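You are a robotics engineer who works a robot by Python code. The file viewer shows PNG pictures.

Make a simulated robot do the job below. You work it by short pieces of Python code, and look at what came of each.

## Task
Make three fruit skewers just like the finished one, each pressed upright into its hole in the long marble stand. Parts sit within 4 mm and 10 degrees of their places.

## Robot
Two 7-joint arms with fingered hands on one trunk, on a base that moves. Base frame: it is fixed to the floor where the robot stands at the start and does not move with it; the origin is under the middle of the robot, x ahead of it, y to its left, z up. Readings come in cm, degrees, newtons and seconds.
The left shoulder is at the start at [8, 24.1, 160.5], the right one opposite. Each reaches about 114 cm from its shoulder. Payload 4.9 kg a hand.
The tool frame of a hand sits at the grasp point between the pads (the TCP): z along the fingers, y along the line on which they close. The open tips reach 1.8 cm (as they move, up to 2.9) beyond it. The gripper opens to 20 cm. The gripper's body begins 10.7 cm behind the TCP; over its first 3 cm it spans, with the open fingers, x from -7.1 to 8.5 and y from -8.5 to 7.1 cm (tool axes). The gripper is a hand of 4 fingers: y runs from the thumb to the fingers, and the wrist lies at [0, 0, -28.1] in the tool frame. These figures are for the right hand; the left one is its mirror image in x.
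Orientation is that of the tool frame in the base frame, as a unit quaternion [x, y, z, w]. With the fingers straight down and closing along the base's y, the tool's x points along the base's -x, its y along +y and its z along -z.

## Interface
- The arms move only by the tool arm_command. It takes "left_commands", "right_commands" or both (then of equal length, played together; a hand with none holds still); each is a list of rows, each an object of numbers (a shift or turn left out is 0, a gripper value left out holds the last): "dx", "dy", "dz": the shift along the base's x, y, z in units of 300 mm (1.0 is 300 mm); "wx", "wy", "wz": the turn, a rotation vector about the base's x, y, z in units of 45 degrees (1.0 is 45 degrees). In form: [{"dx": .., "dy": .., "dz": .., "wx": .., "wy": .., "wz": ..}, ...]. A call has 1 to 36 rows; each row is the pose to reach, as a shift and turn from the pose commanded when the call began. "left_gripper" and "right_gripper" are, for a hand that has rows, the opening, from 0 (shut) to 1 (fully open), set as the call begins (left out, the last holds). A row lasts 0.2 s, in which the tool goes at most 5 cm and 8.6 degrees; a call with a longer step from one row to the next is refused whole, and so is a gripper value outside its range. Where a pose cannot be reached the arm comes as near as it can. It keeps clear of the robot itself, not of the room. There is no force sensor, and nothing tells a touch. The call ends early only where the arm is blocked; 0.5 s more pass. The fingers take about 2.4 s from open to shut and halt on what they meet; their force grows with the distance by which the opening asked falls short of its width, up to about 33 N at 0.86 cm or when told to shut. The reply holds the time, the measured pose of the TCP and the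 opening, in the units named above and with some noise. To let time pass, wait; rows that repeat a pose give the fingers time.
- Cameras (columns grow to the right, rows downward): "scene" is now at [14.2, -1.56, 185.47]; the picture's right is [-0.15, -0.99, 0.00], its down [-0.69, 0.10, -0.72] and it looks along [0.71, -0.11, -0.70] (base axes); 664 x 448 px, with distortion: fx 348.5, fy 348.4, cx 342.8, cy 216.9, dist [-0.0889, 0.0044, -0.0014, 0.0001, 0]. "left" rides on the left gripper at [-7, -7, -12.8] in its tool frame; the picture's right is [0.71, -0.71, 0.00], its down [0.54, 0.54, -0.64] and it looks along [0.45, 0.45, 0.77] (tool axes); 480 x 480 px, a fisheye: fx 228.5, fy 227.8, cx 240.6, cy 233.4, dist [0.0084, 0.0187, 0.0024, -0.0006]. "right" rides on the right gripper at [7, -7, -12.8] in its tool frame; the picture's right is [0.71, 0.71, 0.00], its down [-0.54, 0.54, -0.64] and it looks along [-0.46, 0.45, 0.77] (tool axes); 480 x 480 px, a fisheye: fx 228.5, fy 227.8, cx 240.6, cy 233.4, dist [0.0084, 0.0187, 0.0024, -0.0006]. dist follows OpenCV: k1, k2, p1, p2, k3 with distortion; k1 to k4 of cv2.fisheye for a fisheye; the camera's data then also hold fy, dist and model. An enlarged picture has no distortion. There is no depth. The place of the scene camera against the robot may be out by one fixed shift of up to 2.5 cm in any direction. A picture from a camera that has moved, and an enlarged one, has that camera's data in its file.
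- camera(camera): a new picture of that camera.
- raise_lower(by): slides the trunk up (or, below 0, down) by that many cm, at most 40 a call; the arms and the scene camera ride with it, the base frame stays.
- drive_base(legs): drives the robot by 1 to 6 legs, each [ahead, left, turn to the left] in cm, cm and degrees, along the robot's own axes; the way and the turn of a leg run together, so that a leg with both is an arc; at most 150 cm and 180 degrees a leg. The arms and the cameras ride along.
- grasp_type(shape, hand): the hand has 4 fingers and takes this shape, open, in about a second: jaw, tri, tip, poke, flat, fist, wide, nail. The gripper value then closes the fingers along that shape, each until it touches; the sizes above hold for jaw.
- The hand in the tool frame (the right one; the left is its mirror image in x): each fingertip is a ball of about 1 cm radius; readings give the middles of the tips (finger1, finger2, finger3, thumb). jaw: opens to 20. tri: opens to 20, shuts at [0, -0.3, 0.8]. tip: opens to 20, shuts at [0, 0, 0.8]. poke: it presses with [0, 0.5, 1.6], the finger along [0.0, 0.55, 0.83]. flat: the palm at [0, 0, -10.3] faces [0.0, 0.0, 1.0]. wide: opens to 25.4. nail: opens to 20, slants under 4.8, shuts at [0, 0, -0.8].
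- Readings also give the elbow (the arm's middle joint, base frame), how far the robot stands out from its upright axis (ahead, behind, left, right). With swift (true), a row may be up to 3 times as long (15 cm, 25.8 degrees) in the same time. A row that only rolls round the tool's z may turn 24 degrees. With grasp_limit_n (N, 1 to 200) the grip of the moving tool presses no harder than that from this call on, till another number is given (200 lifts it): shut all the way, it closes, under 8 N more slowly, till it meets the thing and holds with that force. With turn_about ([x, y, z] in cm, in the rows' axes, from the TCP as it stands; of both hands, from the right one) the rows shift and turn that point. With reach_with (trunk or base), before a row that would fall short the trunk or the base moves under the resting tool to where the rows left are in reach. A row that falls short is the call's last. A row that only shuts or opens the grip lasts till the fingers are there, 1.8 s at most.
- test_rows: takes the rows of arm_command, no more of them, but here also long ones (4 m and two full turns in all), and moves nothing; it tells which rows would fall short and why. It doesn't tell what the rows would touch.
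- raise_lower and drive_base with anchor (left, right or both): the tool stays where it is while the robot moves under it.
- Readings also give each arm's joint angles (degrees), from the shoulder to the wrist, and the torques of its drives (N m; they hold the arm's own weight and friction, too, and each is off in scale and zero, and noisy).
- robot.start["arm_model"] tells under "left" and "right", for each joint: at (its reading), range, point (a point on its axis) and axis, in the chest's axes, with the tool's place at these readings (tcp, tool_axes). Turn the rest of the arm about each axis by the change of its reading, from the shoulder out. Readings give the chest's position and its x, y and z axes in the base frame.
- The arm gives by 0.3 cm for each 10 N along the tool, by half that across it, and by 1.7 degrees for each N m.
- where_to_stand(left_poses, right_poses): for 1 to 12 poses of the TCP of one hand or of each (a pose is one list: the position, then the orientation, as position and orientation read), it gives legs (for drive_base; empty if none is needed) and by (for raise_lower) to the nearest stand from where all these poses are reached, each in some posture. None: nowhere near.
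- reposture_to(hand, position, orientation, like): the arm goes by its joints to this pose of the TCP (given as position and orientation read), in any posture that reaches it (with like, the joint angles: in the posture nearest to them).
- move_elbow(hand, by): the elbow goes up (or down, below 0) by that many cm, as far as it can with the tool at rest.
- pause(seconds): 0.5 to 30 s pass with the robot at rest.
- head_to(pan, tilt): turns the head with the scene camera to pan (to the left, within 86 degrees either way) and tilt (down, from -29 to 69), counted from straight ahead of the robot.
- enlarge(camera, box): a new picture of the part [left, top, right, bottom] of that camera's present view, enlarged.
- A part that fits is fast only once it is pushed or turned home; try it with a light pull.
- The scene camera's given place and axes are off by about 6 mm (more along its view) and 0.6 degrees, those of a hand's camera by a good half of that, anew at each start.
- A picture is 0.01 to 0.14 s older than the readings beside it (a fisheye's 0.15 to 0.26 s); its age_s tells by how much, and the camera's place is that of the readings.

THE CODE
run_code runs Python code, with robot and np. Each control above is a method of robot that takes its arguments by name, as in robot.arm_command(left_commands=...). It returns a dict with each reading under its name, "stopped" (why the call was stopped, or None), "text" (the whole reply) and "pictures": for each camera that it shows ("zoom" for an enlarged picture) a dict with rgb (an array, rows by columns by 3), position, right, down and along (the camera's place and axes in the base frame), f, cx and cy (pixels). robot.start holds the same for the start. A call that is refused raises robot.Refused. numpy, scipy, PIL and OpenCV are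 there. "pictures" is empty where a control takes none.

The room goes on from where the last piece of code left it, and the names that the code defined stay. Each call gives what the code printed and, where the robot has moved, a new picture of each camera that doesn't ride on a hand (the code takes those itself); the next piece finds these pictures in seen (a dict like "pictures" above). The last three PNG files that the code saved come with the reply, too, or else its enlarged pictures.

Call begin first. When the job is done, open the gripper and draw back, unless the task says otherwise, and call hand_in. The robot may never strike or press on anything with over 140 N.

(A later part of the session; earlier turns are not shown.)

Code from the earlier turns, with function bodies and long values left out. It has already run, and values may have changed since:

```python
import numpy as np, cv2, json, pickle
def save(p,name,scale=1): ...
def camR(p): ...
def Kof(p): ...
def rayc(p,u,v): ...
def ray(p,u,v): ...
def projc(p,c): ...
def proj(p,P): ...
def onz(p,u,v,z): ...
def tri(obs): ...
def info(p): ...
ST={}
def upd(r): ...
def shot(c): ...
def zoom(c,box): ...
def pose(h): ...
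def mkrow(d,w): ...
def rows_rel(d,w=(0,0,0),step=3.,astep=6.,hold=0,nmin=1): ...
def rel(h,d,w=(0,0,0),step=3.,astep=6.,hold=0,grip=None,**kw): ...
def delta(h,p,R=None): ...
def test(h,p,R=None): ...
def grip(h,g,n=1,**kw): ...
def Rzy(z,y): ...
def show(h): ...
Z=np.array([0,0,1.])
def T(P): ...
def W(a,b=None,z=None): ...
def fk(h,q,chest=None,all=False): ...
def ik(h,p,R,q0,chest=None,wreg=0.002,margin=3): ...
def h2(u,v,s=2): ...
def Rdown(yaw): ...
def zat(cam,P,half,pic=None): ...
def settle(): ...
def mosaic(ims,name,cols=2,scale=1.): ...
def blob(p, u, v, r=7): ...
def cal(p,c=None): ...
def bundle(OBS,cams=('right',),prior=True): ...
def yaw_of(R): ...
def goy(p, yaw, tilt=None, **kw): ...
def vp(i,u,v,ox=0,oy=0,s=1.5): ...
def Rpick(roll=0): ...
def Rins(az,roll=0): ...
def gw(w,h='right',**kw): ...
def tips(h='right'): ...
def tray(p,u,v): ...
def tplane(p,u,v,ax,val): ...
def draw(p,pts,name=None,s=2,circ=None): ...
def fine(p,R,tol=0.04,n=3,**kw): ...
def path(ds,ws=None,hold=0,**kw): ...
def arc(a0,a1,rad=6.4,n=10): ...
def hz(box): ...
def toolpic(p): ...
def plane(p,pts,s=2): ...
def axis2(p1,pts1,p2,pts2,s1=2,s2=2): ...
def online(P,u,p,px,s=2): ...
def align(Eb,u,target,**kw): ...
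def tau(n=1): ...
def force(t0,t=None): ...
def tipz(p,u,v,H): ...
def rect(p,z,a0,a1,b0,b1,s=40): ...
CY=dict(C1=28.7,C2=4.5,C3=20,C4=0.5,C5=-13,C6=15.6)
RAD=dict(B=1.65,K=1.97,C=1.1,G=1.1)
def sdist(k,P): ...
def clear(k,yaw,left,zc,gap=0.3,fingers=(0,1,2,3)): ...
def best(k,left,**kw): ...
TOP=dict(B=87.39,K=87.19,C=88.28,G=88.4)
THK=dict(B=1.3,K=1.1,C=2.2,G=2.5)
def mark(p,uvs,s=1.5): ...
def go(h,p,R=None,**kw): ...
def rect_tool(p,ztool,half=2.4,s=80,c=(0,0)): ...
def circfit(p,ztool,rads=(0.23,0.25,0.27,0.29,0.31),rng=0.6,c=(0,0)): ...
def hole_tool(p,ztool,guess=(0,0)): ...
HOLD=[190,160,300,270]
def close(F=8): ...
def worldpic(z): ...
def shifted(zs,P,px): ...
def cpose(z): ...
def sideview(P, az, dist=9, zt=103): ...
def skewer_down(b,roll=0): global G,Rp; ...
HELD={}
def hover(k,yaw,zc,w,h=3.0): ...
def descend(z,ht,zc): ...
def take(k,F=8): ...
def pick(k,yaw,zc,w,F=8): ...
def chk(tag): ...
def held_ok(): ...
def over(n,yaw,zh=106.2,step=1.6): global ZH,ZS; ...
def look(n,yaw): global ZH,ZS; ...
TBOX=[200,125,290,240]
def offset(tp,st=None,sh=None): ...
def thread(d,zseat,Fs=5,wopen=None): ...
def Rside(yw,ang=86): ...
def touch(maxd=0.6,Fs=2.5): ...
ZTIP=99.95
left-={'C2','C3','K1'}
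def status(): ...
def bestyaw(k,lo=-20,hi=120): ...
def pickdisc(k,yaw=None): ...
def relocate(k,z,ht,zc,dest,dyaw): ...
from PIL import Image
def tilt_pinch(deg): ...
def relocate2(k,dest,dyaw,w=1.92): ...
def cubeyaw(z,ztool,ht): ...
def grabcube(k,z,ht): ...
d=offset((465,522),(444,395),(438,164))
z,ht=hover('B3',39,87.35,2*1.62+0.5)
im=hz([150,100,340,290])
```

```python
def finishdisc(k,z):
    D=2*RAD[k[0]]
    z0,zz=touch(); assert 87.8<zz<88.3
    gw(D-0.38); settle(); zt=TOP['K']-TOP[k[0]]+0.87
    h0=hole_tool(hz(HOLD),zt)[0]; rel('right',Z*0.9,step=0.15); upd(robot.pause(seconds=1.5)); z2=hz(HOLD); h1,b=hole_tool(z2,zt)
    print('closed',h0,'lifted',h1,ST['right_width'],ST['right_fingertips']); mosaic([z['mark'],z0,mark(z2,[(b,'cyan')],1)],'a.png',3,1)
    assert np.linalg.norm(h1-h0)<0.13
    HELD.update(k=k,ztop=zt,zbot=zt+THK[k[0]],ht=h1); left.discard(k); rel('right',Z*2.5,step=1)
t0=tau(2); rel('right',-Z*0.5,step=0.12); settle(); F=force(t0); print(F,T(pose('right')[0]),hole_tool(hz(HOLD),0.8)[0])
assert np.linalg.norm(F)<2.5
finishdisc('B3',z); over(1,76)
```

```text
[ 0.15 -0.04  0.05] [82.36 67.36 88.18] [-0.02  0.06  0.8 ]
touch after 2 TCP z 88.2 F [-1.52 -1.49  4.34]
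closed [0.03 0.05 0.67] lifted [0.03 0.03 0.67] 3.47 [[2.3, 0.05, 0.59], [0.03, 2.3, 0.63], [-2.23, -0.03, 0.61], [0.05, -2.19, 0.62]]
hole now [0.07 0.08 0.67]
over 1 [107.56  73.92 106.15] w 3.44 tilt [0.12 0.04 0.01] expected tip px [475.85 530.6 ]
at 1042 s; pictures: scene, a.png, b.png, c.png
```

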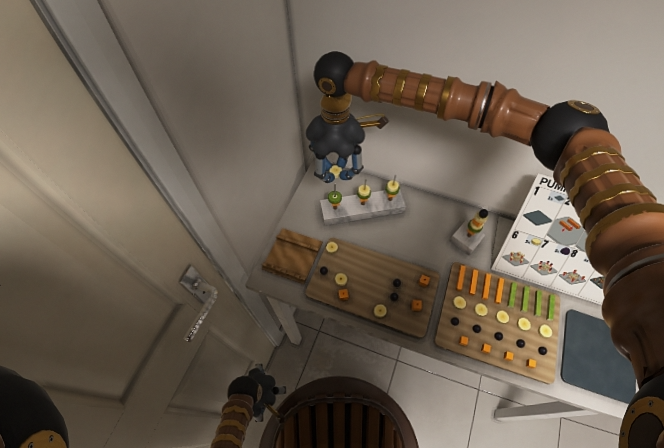

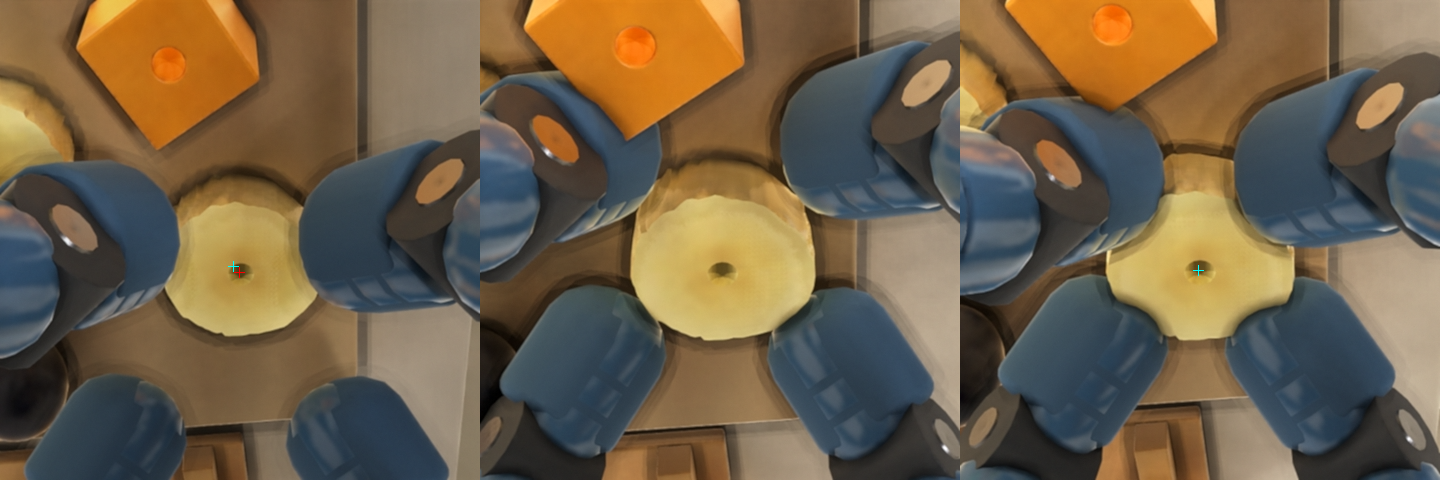

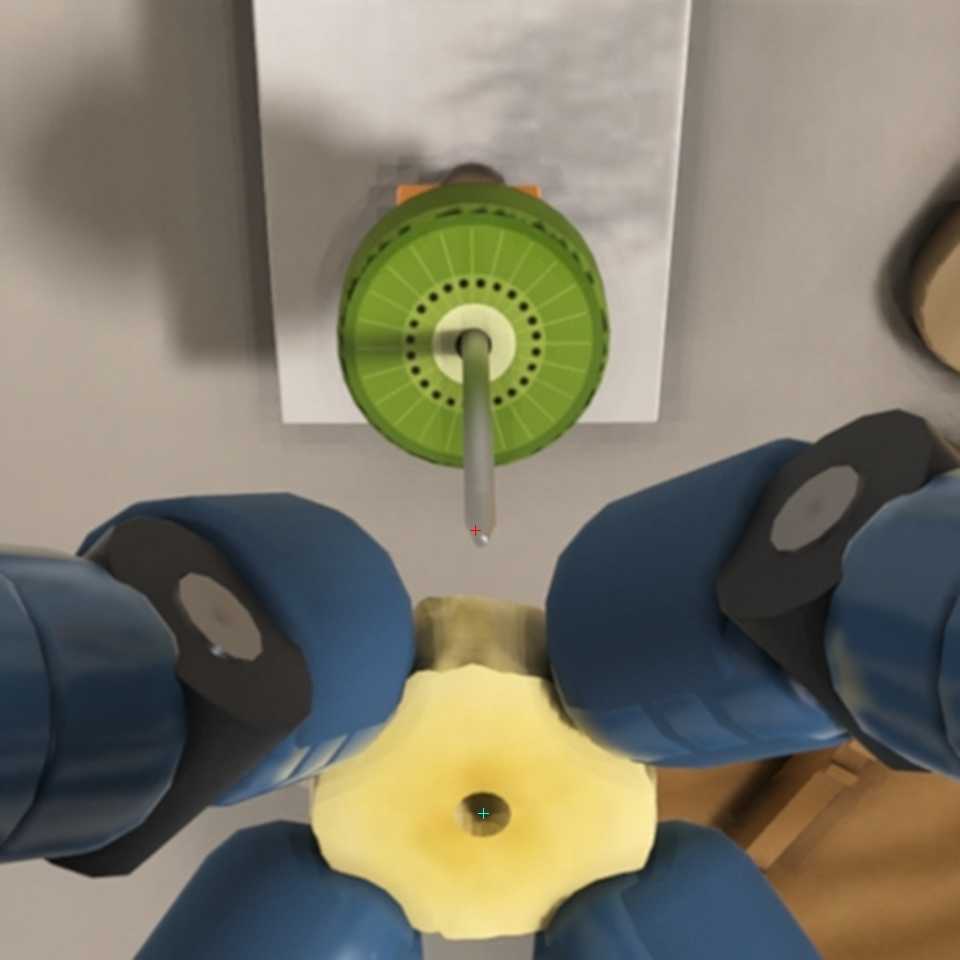

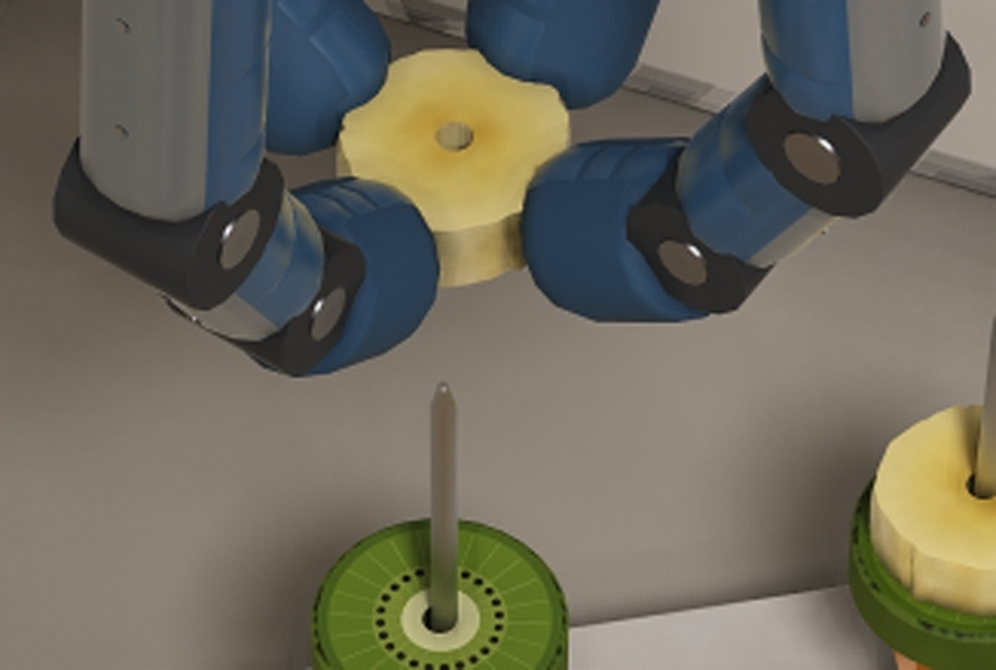

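```python
d=offset((481,541),(444,387),(454,136)); thread(d,93.9,5)
```

```text
by height [-0.14  0.11  0.  ]
by two views [-0.16  0.14  0.  ] z 99.87 [0. 0.]
seated: bottom at 93.85 wanted 93.9 F [-0.98 -1.22  5.53]
at 1064 s; pictures: scene, d.png
```

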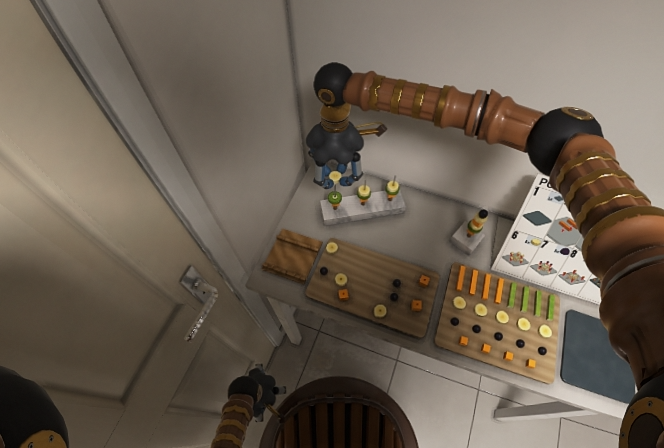

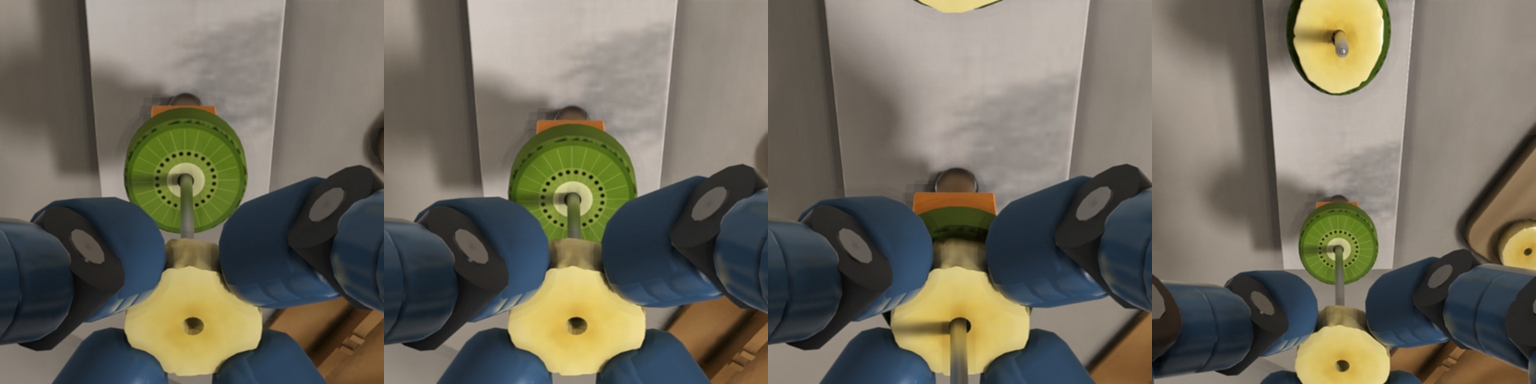

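```python
print(ST['right_width'],ST['right_fingertips'],T(pose('right')[0]))
look(1,76); print(ST['right_width'],ST['right_fingertips'])
```

```text
3.88 [[2.51, -0.09, 0.6], [-0.01, 2.55, 0.57], [-2.46, 0.01, 0.64], [0.02, -2.47, 0.64]] [107.42  73.86 104.09]
hole now [0.01 0.08 0.67]
over 1 [107.45  73.89 104.08] w 3.88 tilt [ 0.16 -0.06 -0.01] expected tip px [468.33 619.62]
3.88 [[2.51, -0.09, 0.6], [-0.01, 2.55, 0.57], [-2.46, 0.01, 0.64], [0.02, -2.47, 0.64]]
at 1064 s; pictures: b.png, c.png
```

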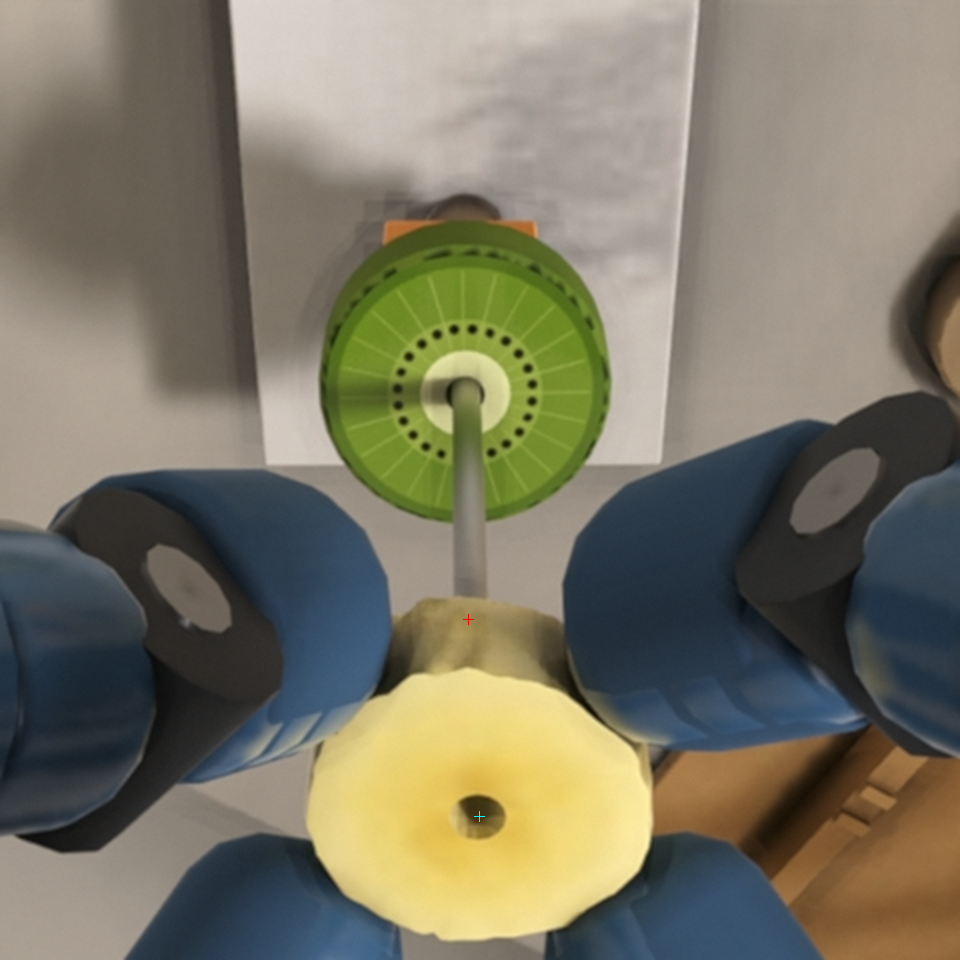

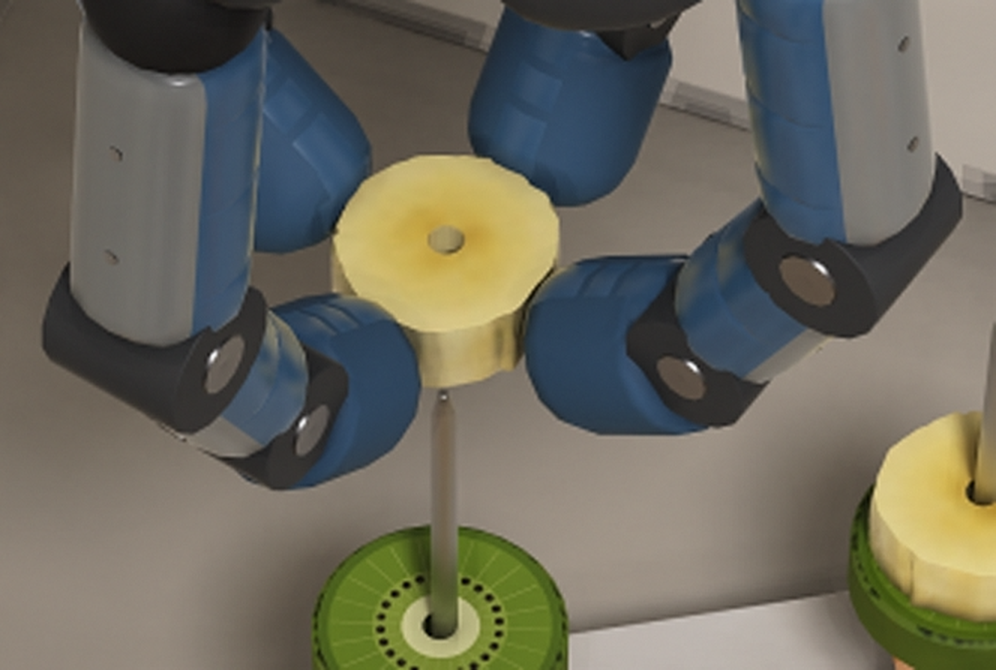

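```python
gw(3.1); settle(); print(ST['right_width'],ST['right_fingertips'])
rel('right',Z*2.1,step=0.5); settle(); look(1,76); print(ST['right_width'],ST['right_fingertips'])
```

```text
3.72 [[2.27, -0.12, 0.48], [0.01, 2.14, 0.45], [-2.21, 0.06, 0.51], [-0.01, -2.36, 0.58]]
hole now [-0.08  0.11  0.67]
over 1 [107.43  73.94 106.19] w 3.75 tilt [ 0.16 -0.14  0.08] expected tip px [468.82 522.51]
3.75 [[2.27, -0.12, 0.48], [0.01, 2.14, 0.45], [-2.21, 0.06, 0.51], [-0.01, -2.36, 0.58]]
at 1068 s; pictures: scene, b.png, c.png
```

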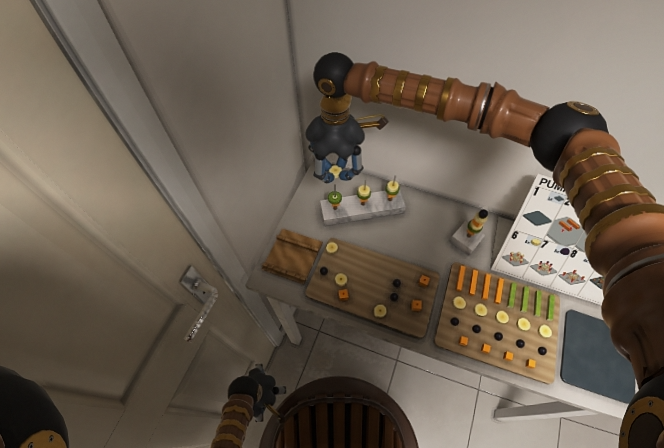

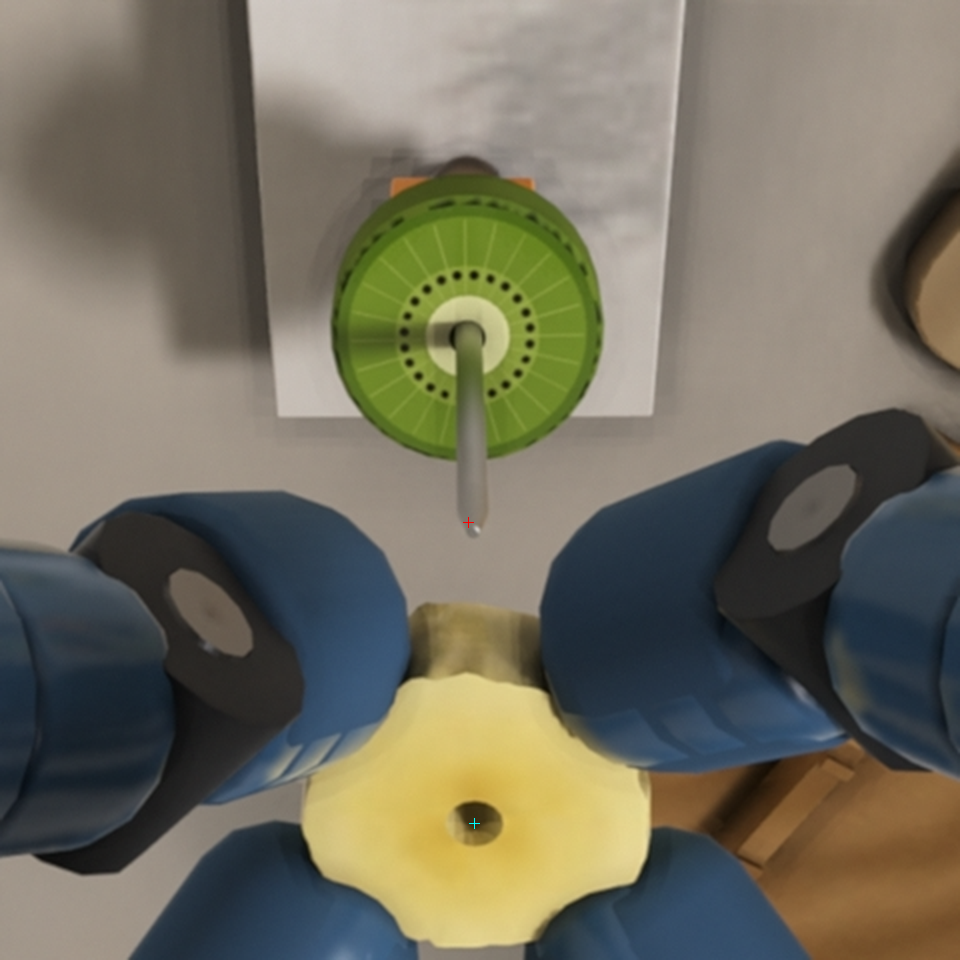

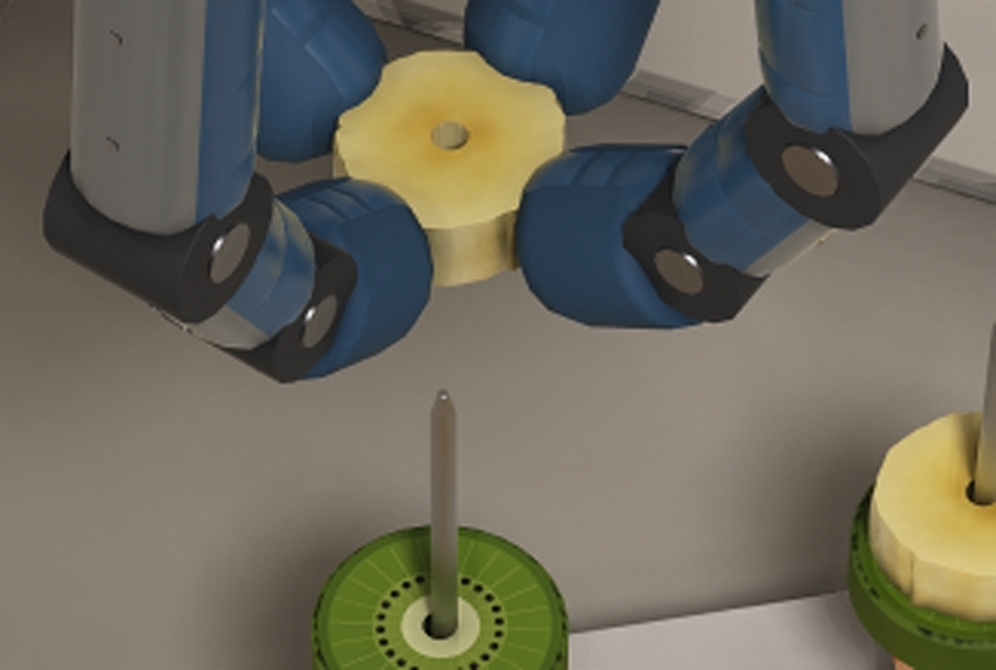

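```python
def tiprad():
    t=np.array(ST['right_fingertips']); return np.linalg.norm(t[:,:2],axis=1)
def release(r,w0):
    w=w0
    for i in range(5):
        gw(w,grasp_limit_n=200); settle(); tr=tiprad(); print('  open',round(w,2),'tip radii',tr.round(2))
        if tr.min()>r+1.25: return
        w+=max(0.5,2*(r+1.4-tr.min()))
    raise RuntimeError('not open')
def thread(d,zseat,Fs=5,zup=105):
    p=ZH['tcp'][0]; z=p[2]; zb=HELD['zbot']
    def dn(dz,step):
        nonlocal z
        rel('right',-Z*dz,step=step); settle(); z-=dz
    dz=z-(ZTIP+zb+0.45); path([d*min(1,i/3)-Z*dz*i/6 for i in range(1,7)]); settle(); z-=dz
    t0=tau(2); ims=[hz(TBOX)]
    for s in (0.6,0.3,0.35):
        dn(s,0.15); F=force(t0)
        if F[2]>2.8:
            print('resistance at entry',z,F); ims.append(hz(TBOX)); mosaic(ims,'d.png',2,1.5); rel('right',Z*1.0,step=0.25); settle(); raise RuntimeError('missed')
    ims.append(hz(TBOX))
    while z-zb-zseat>0.55:
        dn(min(1.5,z-zb-zseat-0.5),0.4); F=force(t0)
        if F[2]>5: print('resistance on the way',z,F); mosaic(ims+[hz(TBOX)],'d.png',3,1); raise RuntimeError('stuck')
    t0=tau(2)
    for i in range(8):
        dn(0.2,0.1); F=force(t0)
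        if F[2]>Fs: break
    zz=(pose('right')[0][2]+cpose(hz(TBOX))[0][2])/2; print('seated: bottom at',round(zz-zb,2),'wanted',zseat,'F',F)
    ims.append(hz(TBOX)); rel('right',Z*0.15,step=0.15); r=RAD[HELD['k'][0]]
    release(r,max(2*r+0.9,ST['right_width']+0.9)); rel('right',Z*(zup-z),step=1.8); settle()
    ims.append(hz([180,80,310,230])); mosaic(ims,'d.png',4,0.8)
HELD.update(ztop=0.57,zbot=1.87); look(1,76)
d=offset((473,531),(444,394),(449,135)); thread(d,93.9,5)
```

```text
hole now [-0.03  0.05  0.57]
over 1 [107.43  73.94 106.19] w 3.75 tilt [ 0.16 -0.14  0.08] expected tip px [468.82 522.51]
by height [-0.05 -0.02  0.  ]
by two views [-0.1   0.08  0.  ] z 99.75 [0.01 0.01]
seated: bottom at 93.95 wanted 93.9 F [-0.78 -1.23  5.15]
  open 4.63 tip radii [3.24 3.27 3.18 3.12]
at 1091 s; pictures: scene, b.png, c.png, d.png
```

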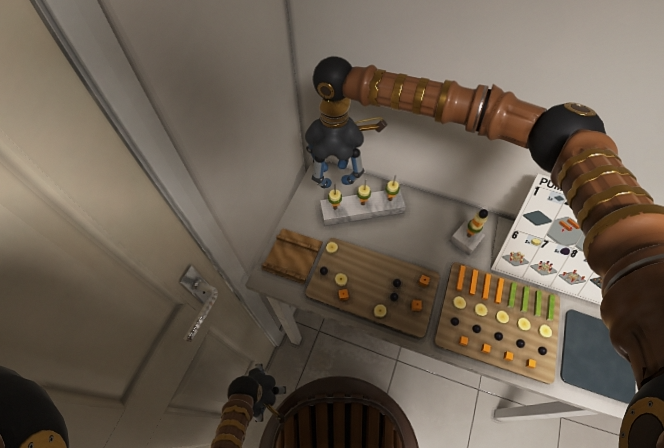

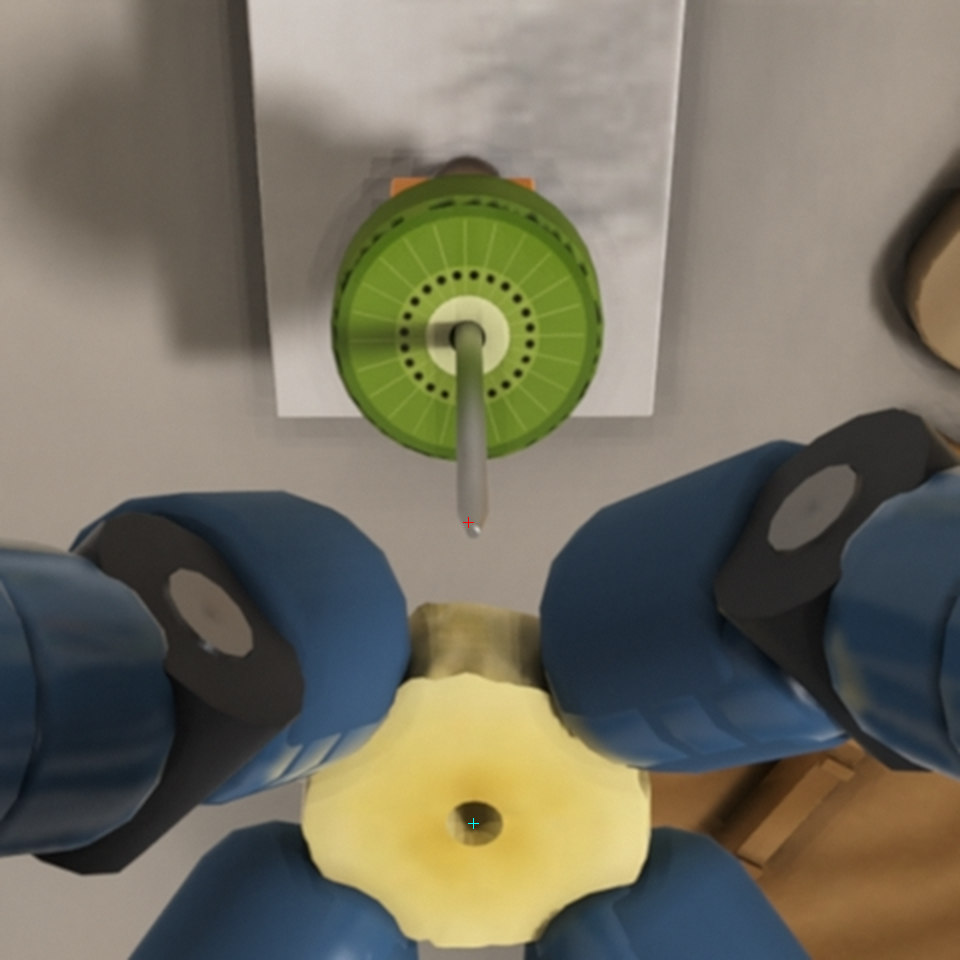

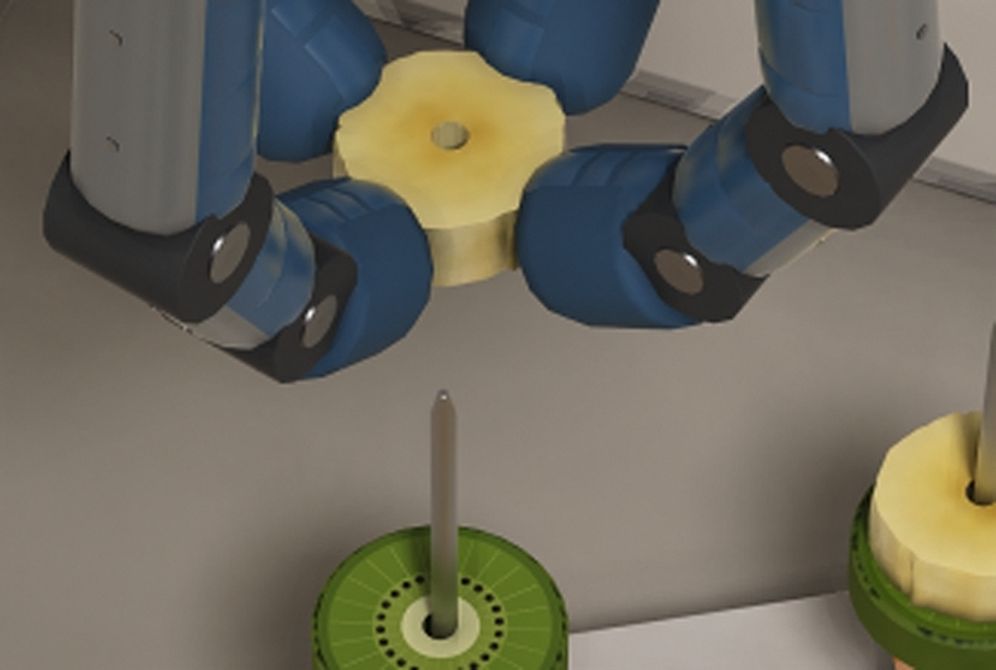

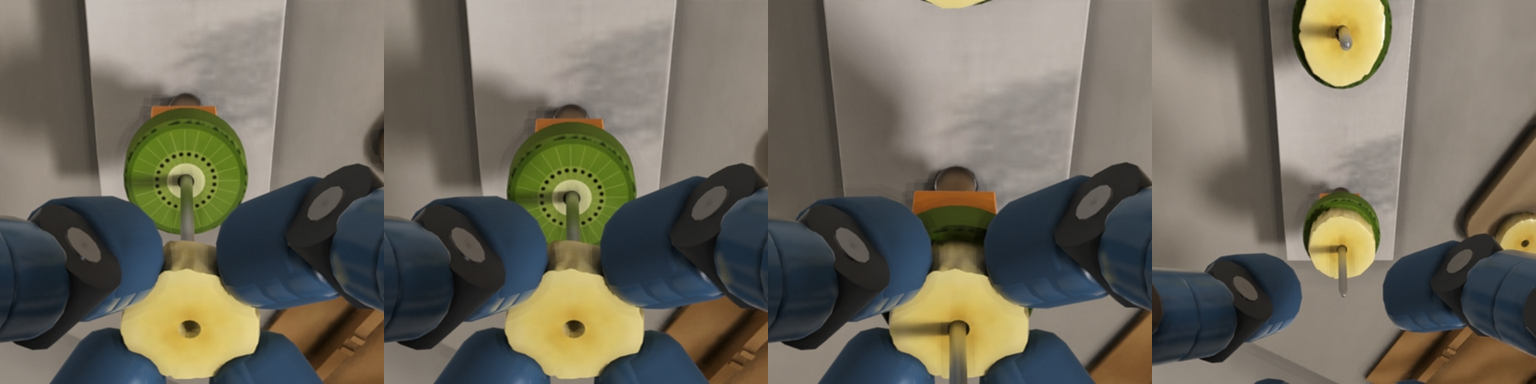

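```python
def cube_angle(z,ht):
    im,g=rect_tool(z,ht[2],1.6,80,ht[:2]); f=cv2.GaussianBlur(im.astype(np.float32),(0,0),1.5)
    gx=cv2.Sobel(f,cv2.CV_32F,1,0); gy=cv2.Sobel(f,cv2.CV_32F,0,1); out=[]
    for a in np.arange(-15,15.1,0.5):
        c,s=np.cos(np.radians(a)),np.sin(np.radians(a)); sc=0
        for n,t in (((-c,-s),(-s,c)),((-s,c),(c,s))):
            n=np.array(n);t=np.array(t); b=0
            for r in np.arange(1.0,1.2,0.0125):
                P=((n*r)[None]+np.linspace(-0.6,0.6,40)[:,None]*t)*80+len(g)/2
                i,j=P[:,1].round().astype(int),P[:,0].round().astype(int)
                b=max(b,np.linalg.norm(gx[i,j]*n[0]+gy[i,j]*n[1],axis=1).mean())
            sc+=b
        out.append((sc,a))
    return max(out)[1],im
print(best('C5',left))
z,ht=hover('C5',CY['C5'],87.3,2.9); a,im=cube_angle(z,ht); print(a)
Image.fromarray(im).resize((512,512)).save('b.png'); mosaic([z['mark']],'a.png',1,1.0)
```

```text
[(np.float64(1.4849202247532038), 'C6', -95), (np.float64(0.9290432346153428), 'C6', 85), (np.float64(0.9290432346153428), 'C6', -5)]
hover C5 [94.42 43.25 91.15] hole in tool [0.18 0.15 2.87] expected [0.14 0.15 2.87] w 2.94
0.5
at 1097 s; pictures: scene, b.png, a.png
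```

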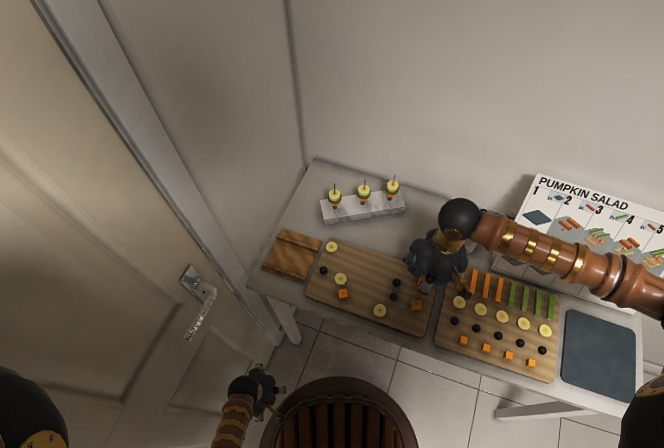

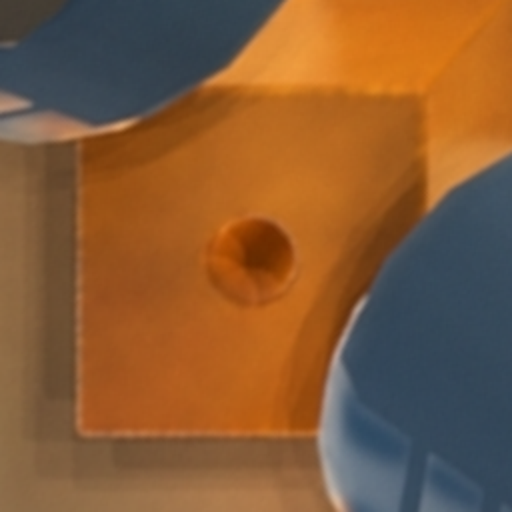

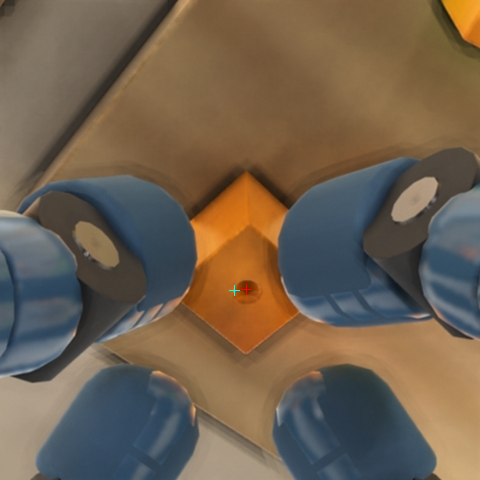

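```python
grabcube('C5',z,ht); over(1,23)
```

```text
down [94.13 43.49 88.16] F [ 0.02 -0.02 -1.49]
touch after 3 TCP z 88.16 F [-1.6  -1.55  5.74]
closed [-0.13  0.07 -0.09] lifted [-0.12  0.06 -0.09] 2.09 [[1.63, -0.04, 0.69], [-0.05, 1.82, 0.74], [-1.89, -0.05, 0.64], [-0.01, -1.76, 0.69]]
hole now [-0.12 -0.   -0.09]
over 1 [107.39  73.84 106.25] w 2.04 tilt [0.08 0.08 0.24] expected tip px [463.17 530.84]
at 1118 s; pictures: scene, a.png, b.png, c.png
```

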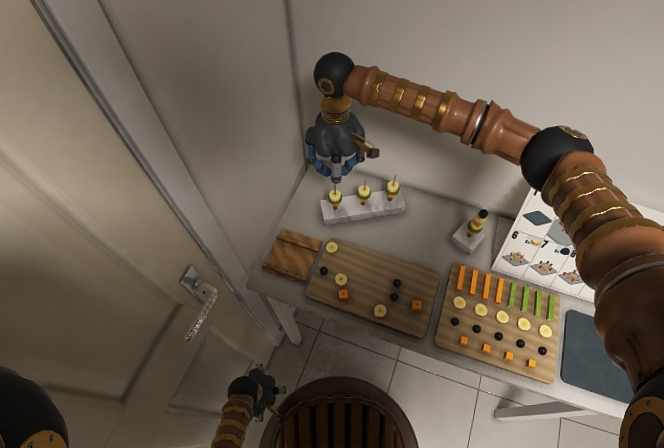

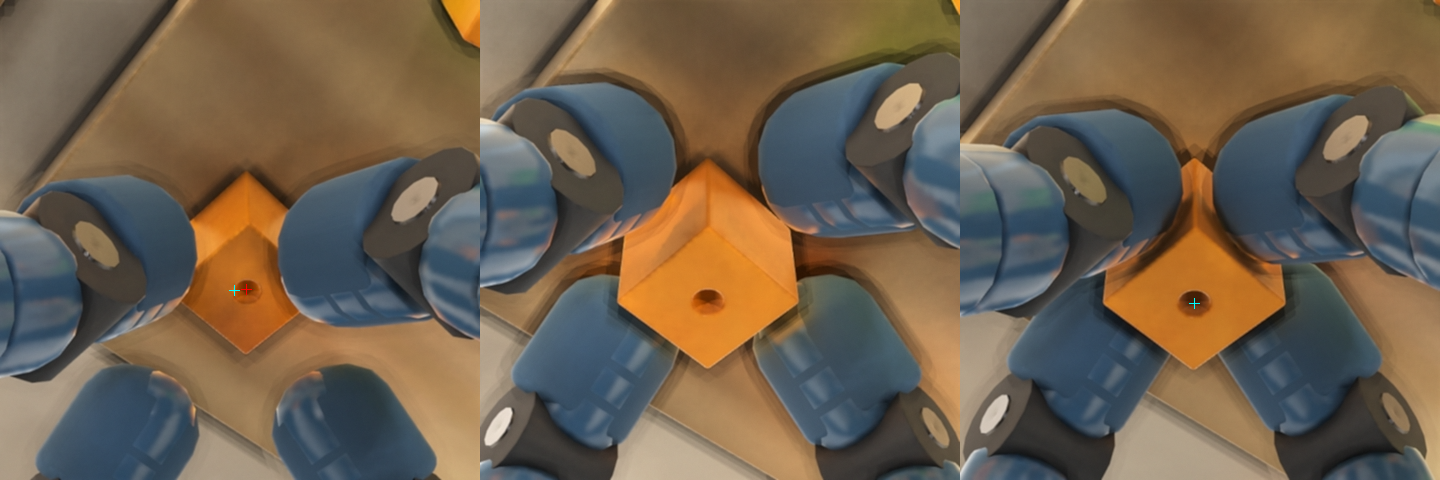

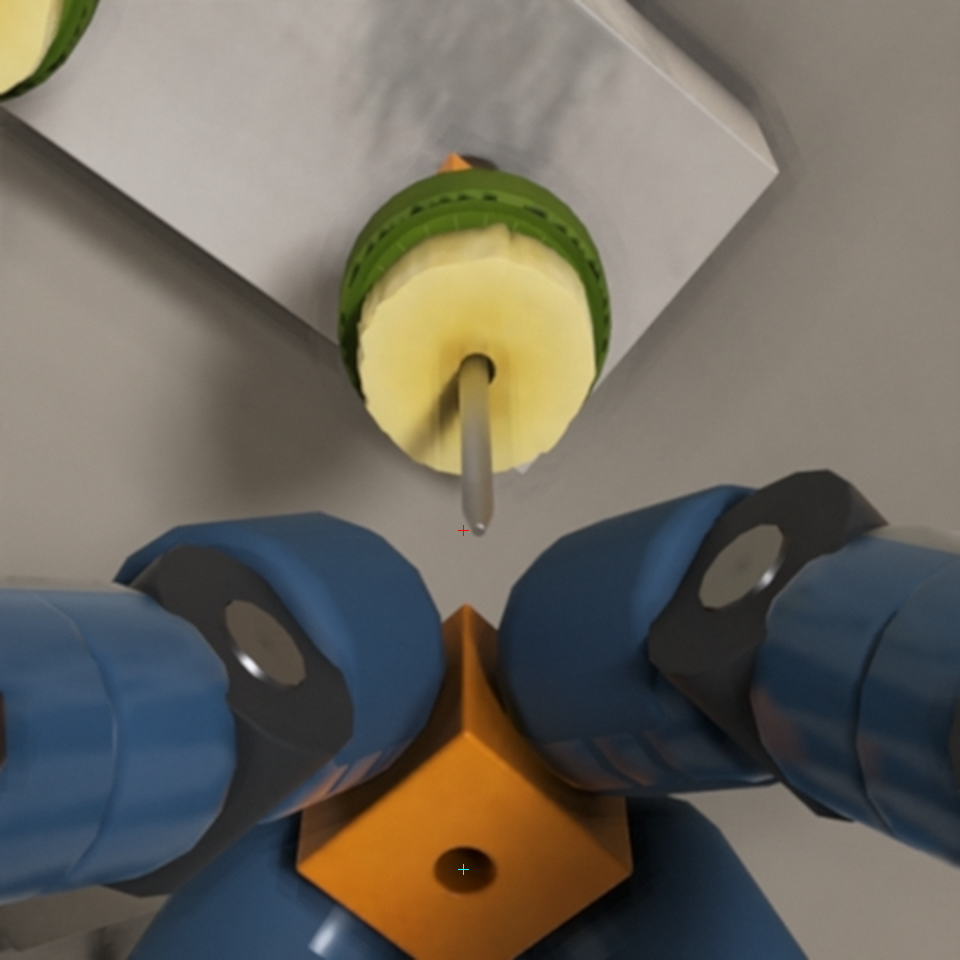

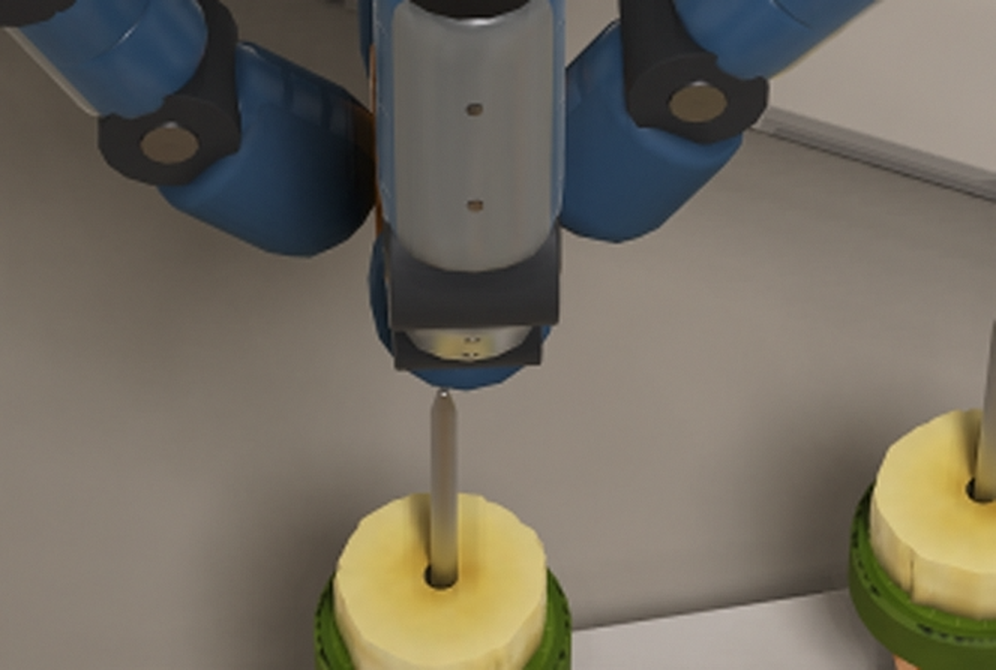

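```python
d=offset((479,530)); thread(d,95.2,5)
print(best('C6',left))
z,ht=hover('C6',CY['C6'],87.3,2.9); a,im=cube_angle(z,ht); print(a)
Image.fromarray(im).resize((512,512)).save('b.png'); mosaic([z['mark']],'a.png',1,1.0)
```

```text
by height [-0.23  0.08  0.  ]
seated: bottom at 95.17 wanted 95.2 F [-2.12  0.03  8.15]
  open 3.1 tip radii [2.6  2.46 2.59 2.47]
[(np.float64(0.9678807853679556), 'G3', 105.6), (np.float64(0.9678807853679556), 'G3', 15.6), (np.float64(0.9678807853679556), 'G3', -74.4)]
hover C6 [87.09 43.58 91.08] hole in tool [0.1  0.11 2.8 ] expected [ 0.11 -0.03  2.8 ] w 2.87
0.5
at 1149 s; pictures: scene, d.png, b.png, a.png
```

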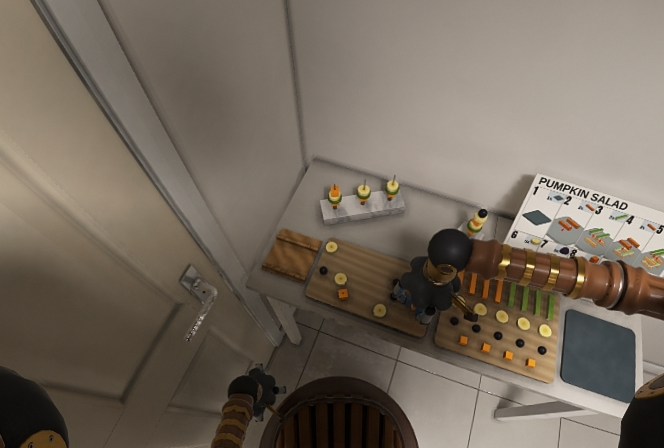

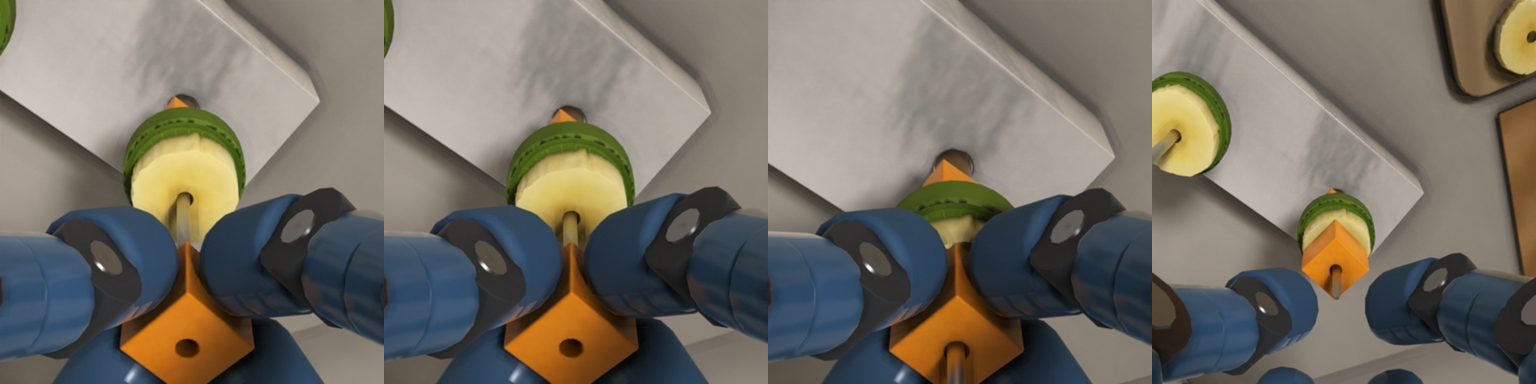

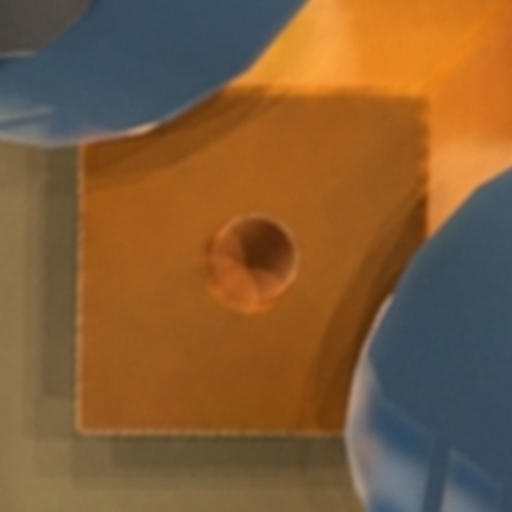

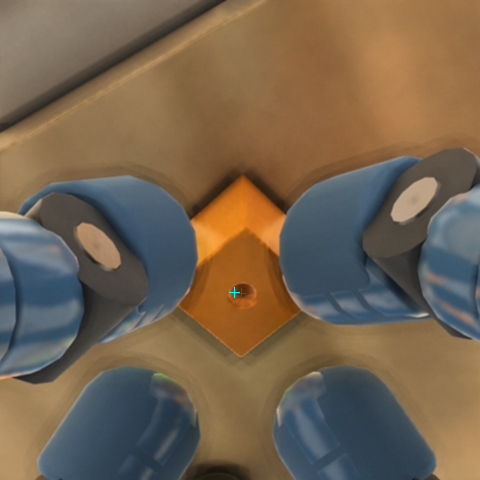

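```python
grabcube('C6',z,ht); rel('right',Z*1.5,step=1); over(2,23)
```

```text
down [86.99 43.67 88.26] F [ 0.05 -0.1  -0.21]
touch after 3 TCP z 88.08 F [ 0.34 -0.78  3.55]
closed [ 0.01  0.02 -0.17] lifted [-0.    0.02 -0.17] 2.15 [[1.83, 0.0, 0.72], [-0.05, 1.84, 0.71], [-1.83, -0.11, 0.72], [-0.05, -1.78, 0.73]]
hole now [ 0.03 -0.   -0.17]
over 2 [111.75  66.67 106.13] w 2.18 tilt [-0.08  0.08  0.15] expected tip px [461.48 528.35]
at 1171 s; pictures: scene, a.png, b.png, c.png
```

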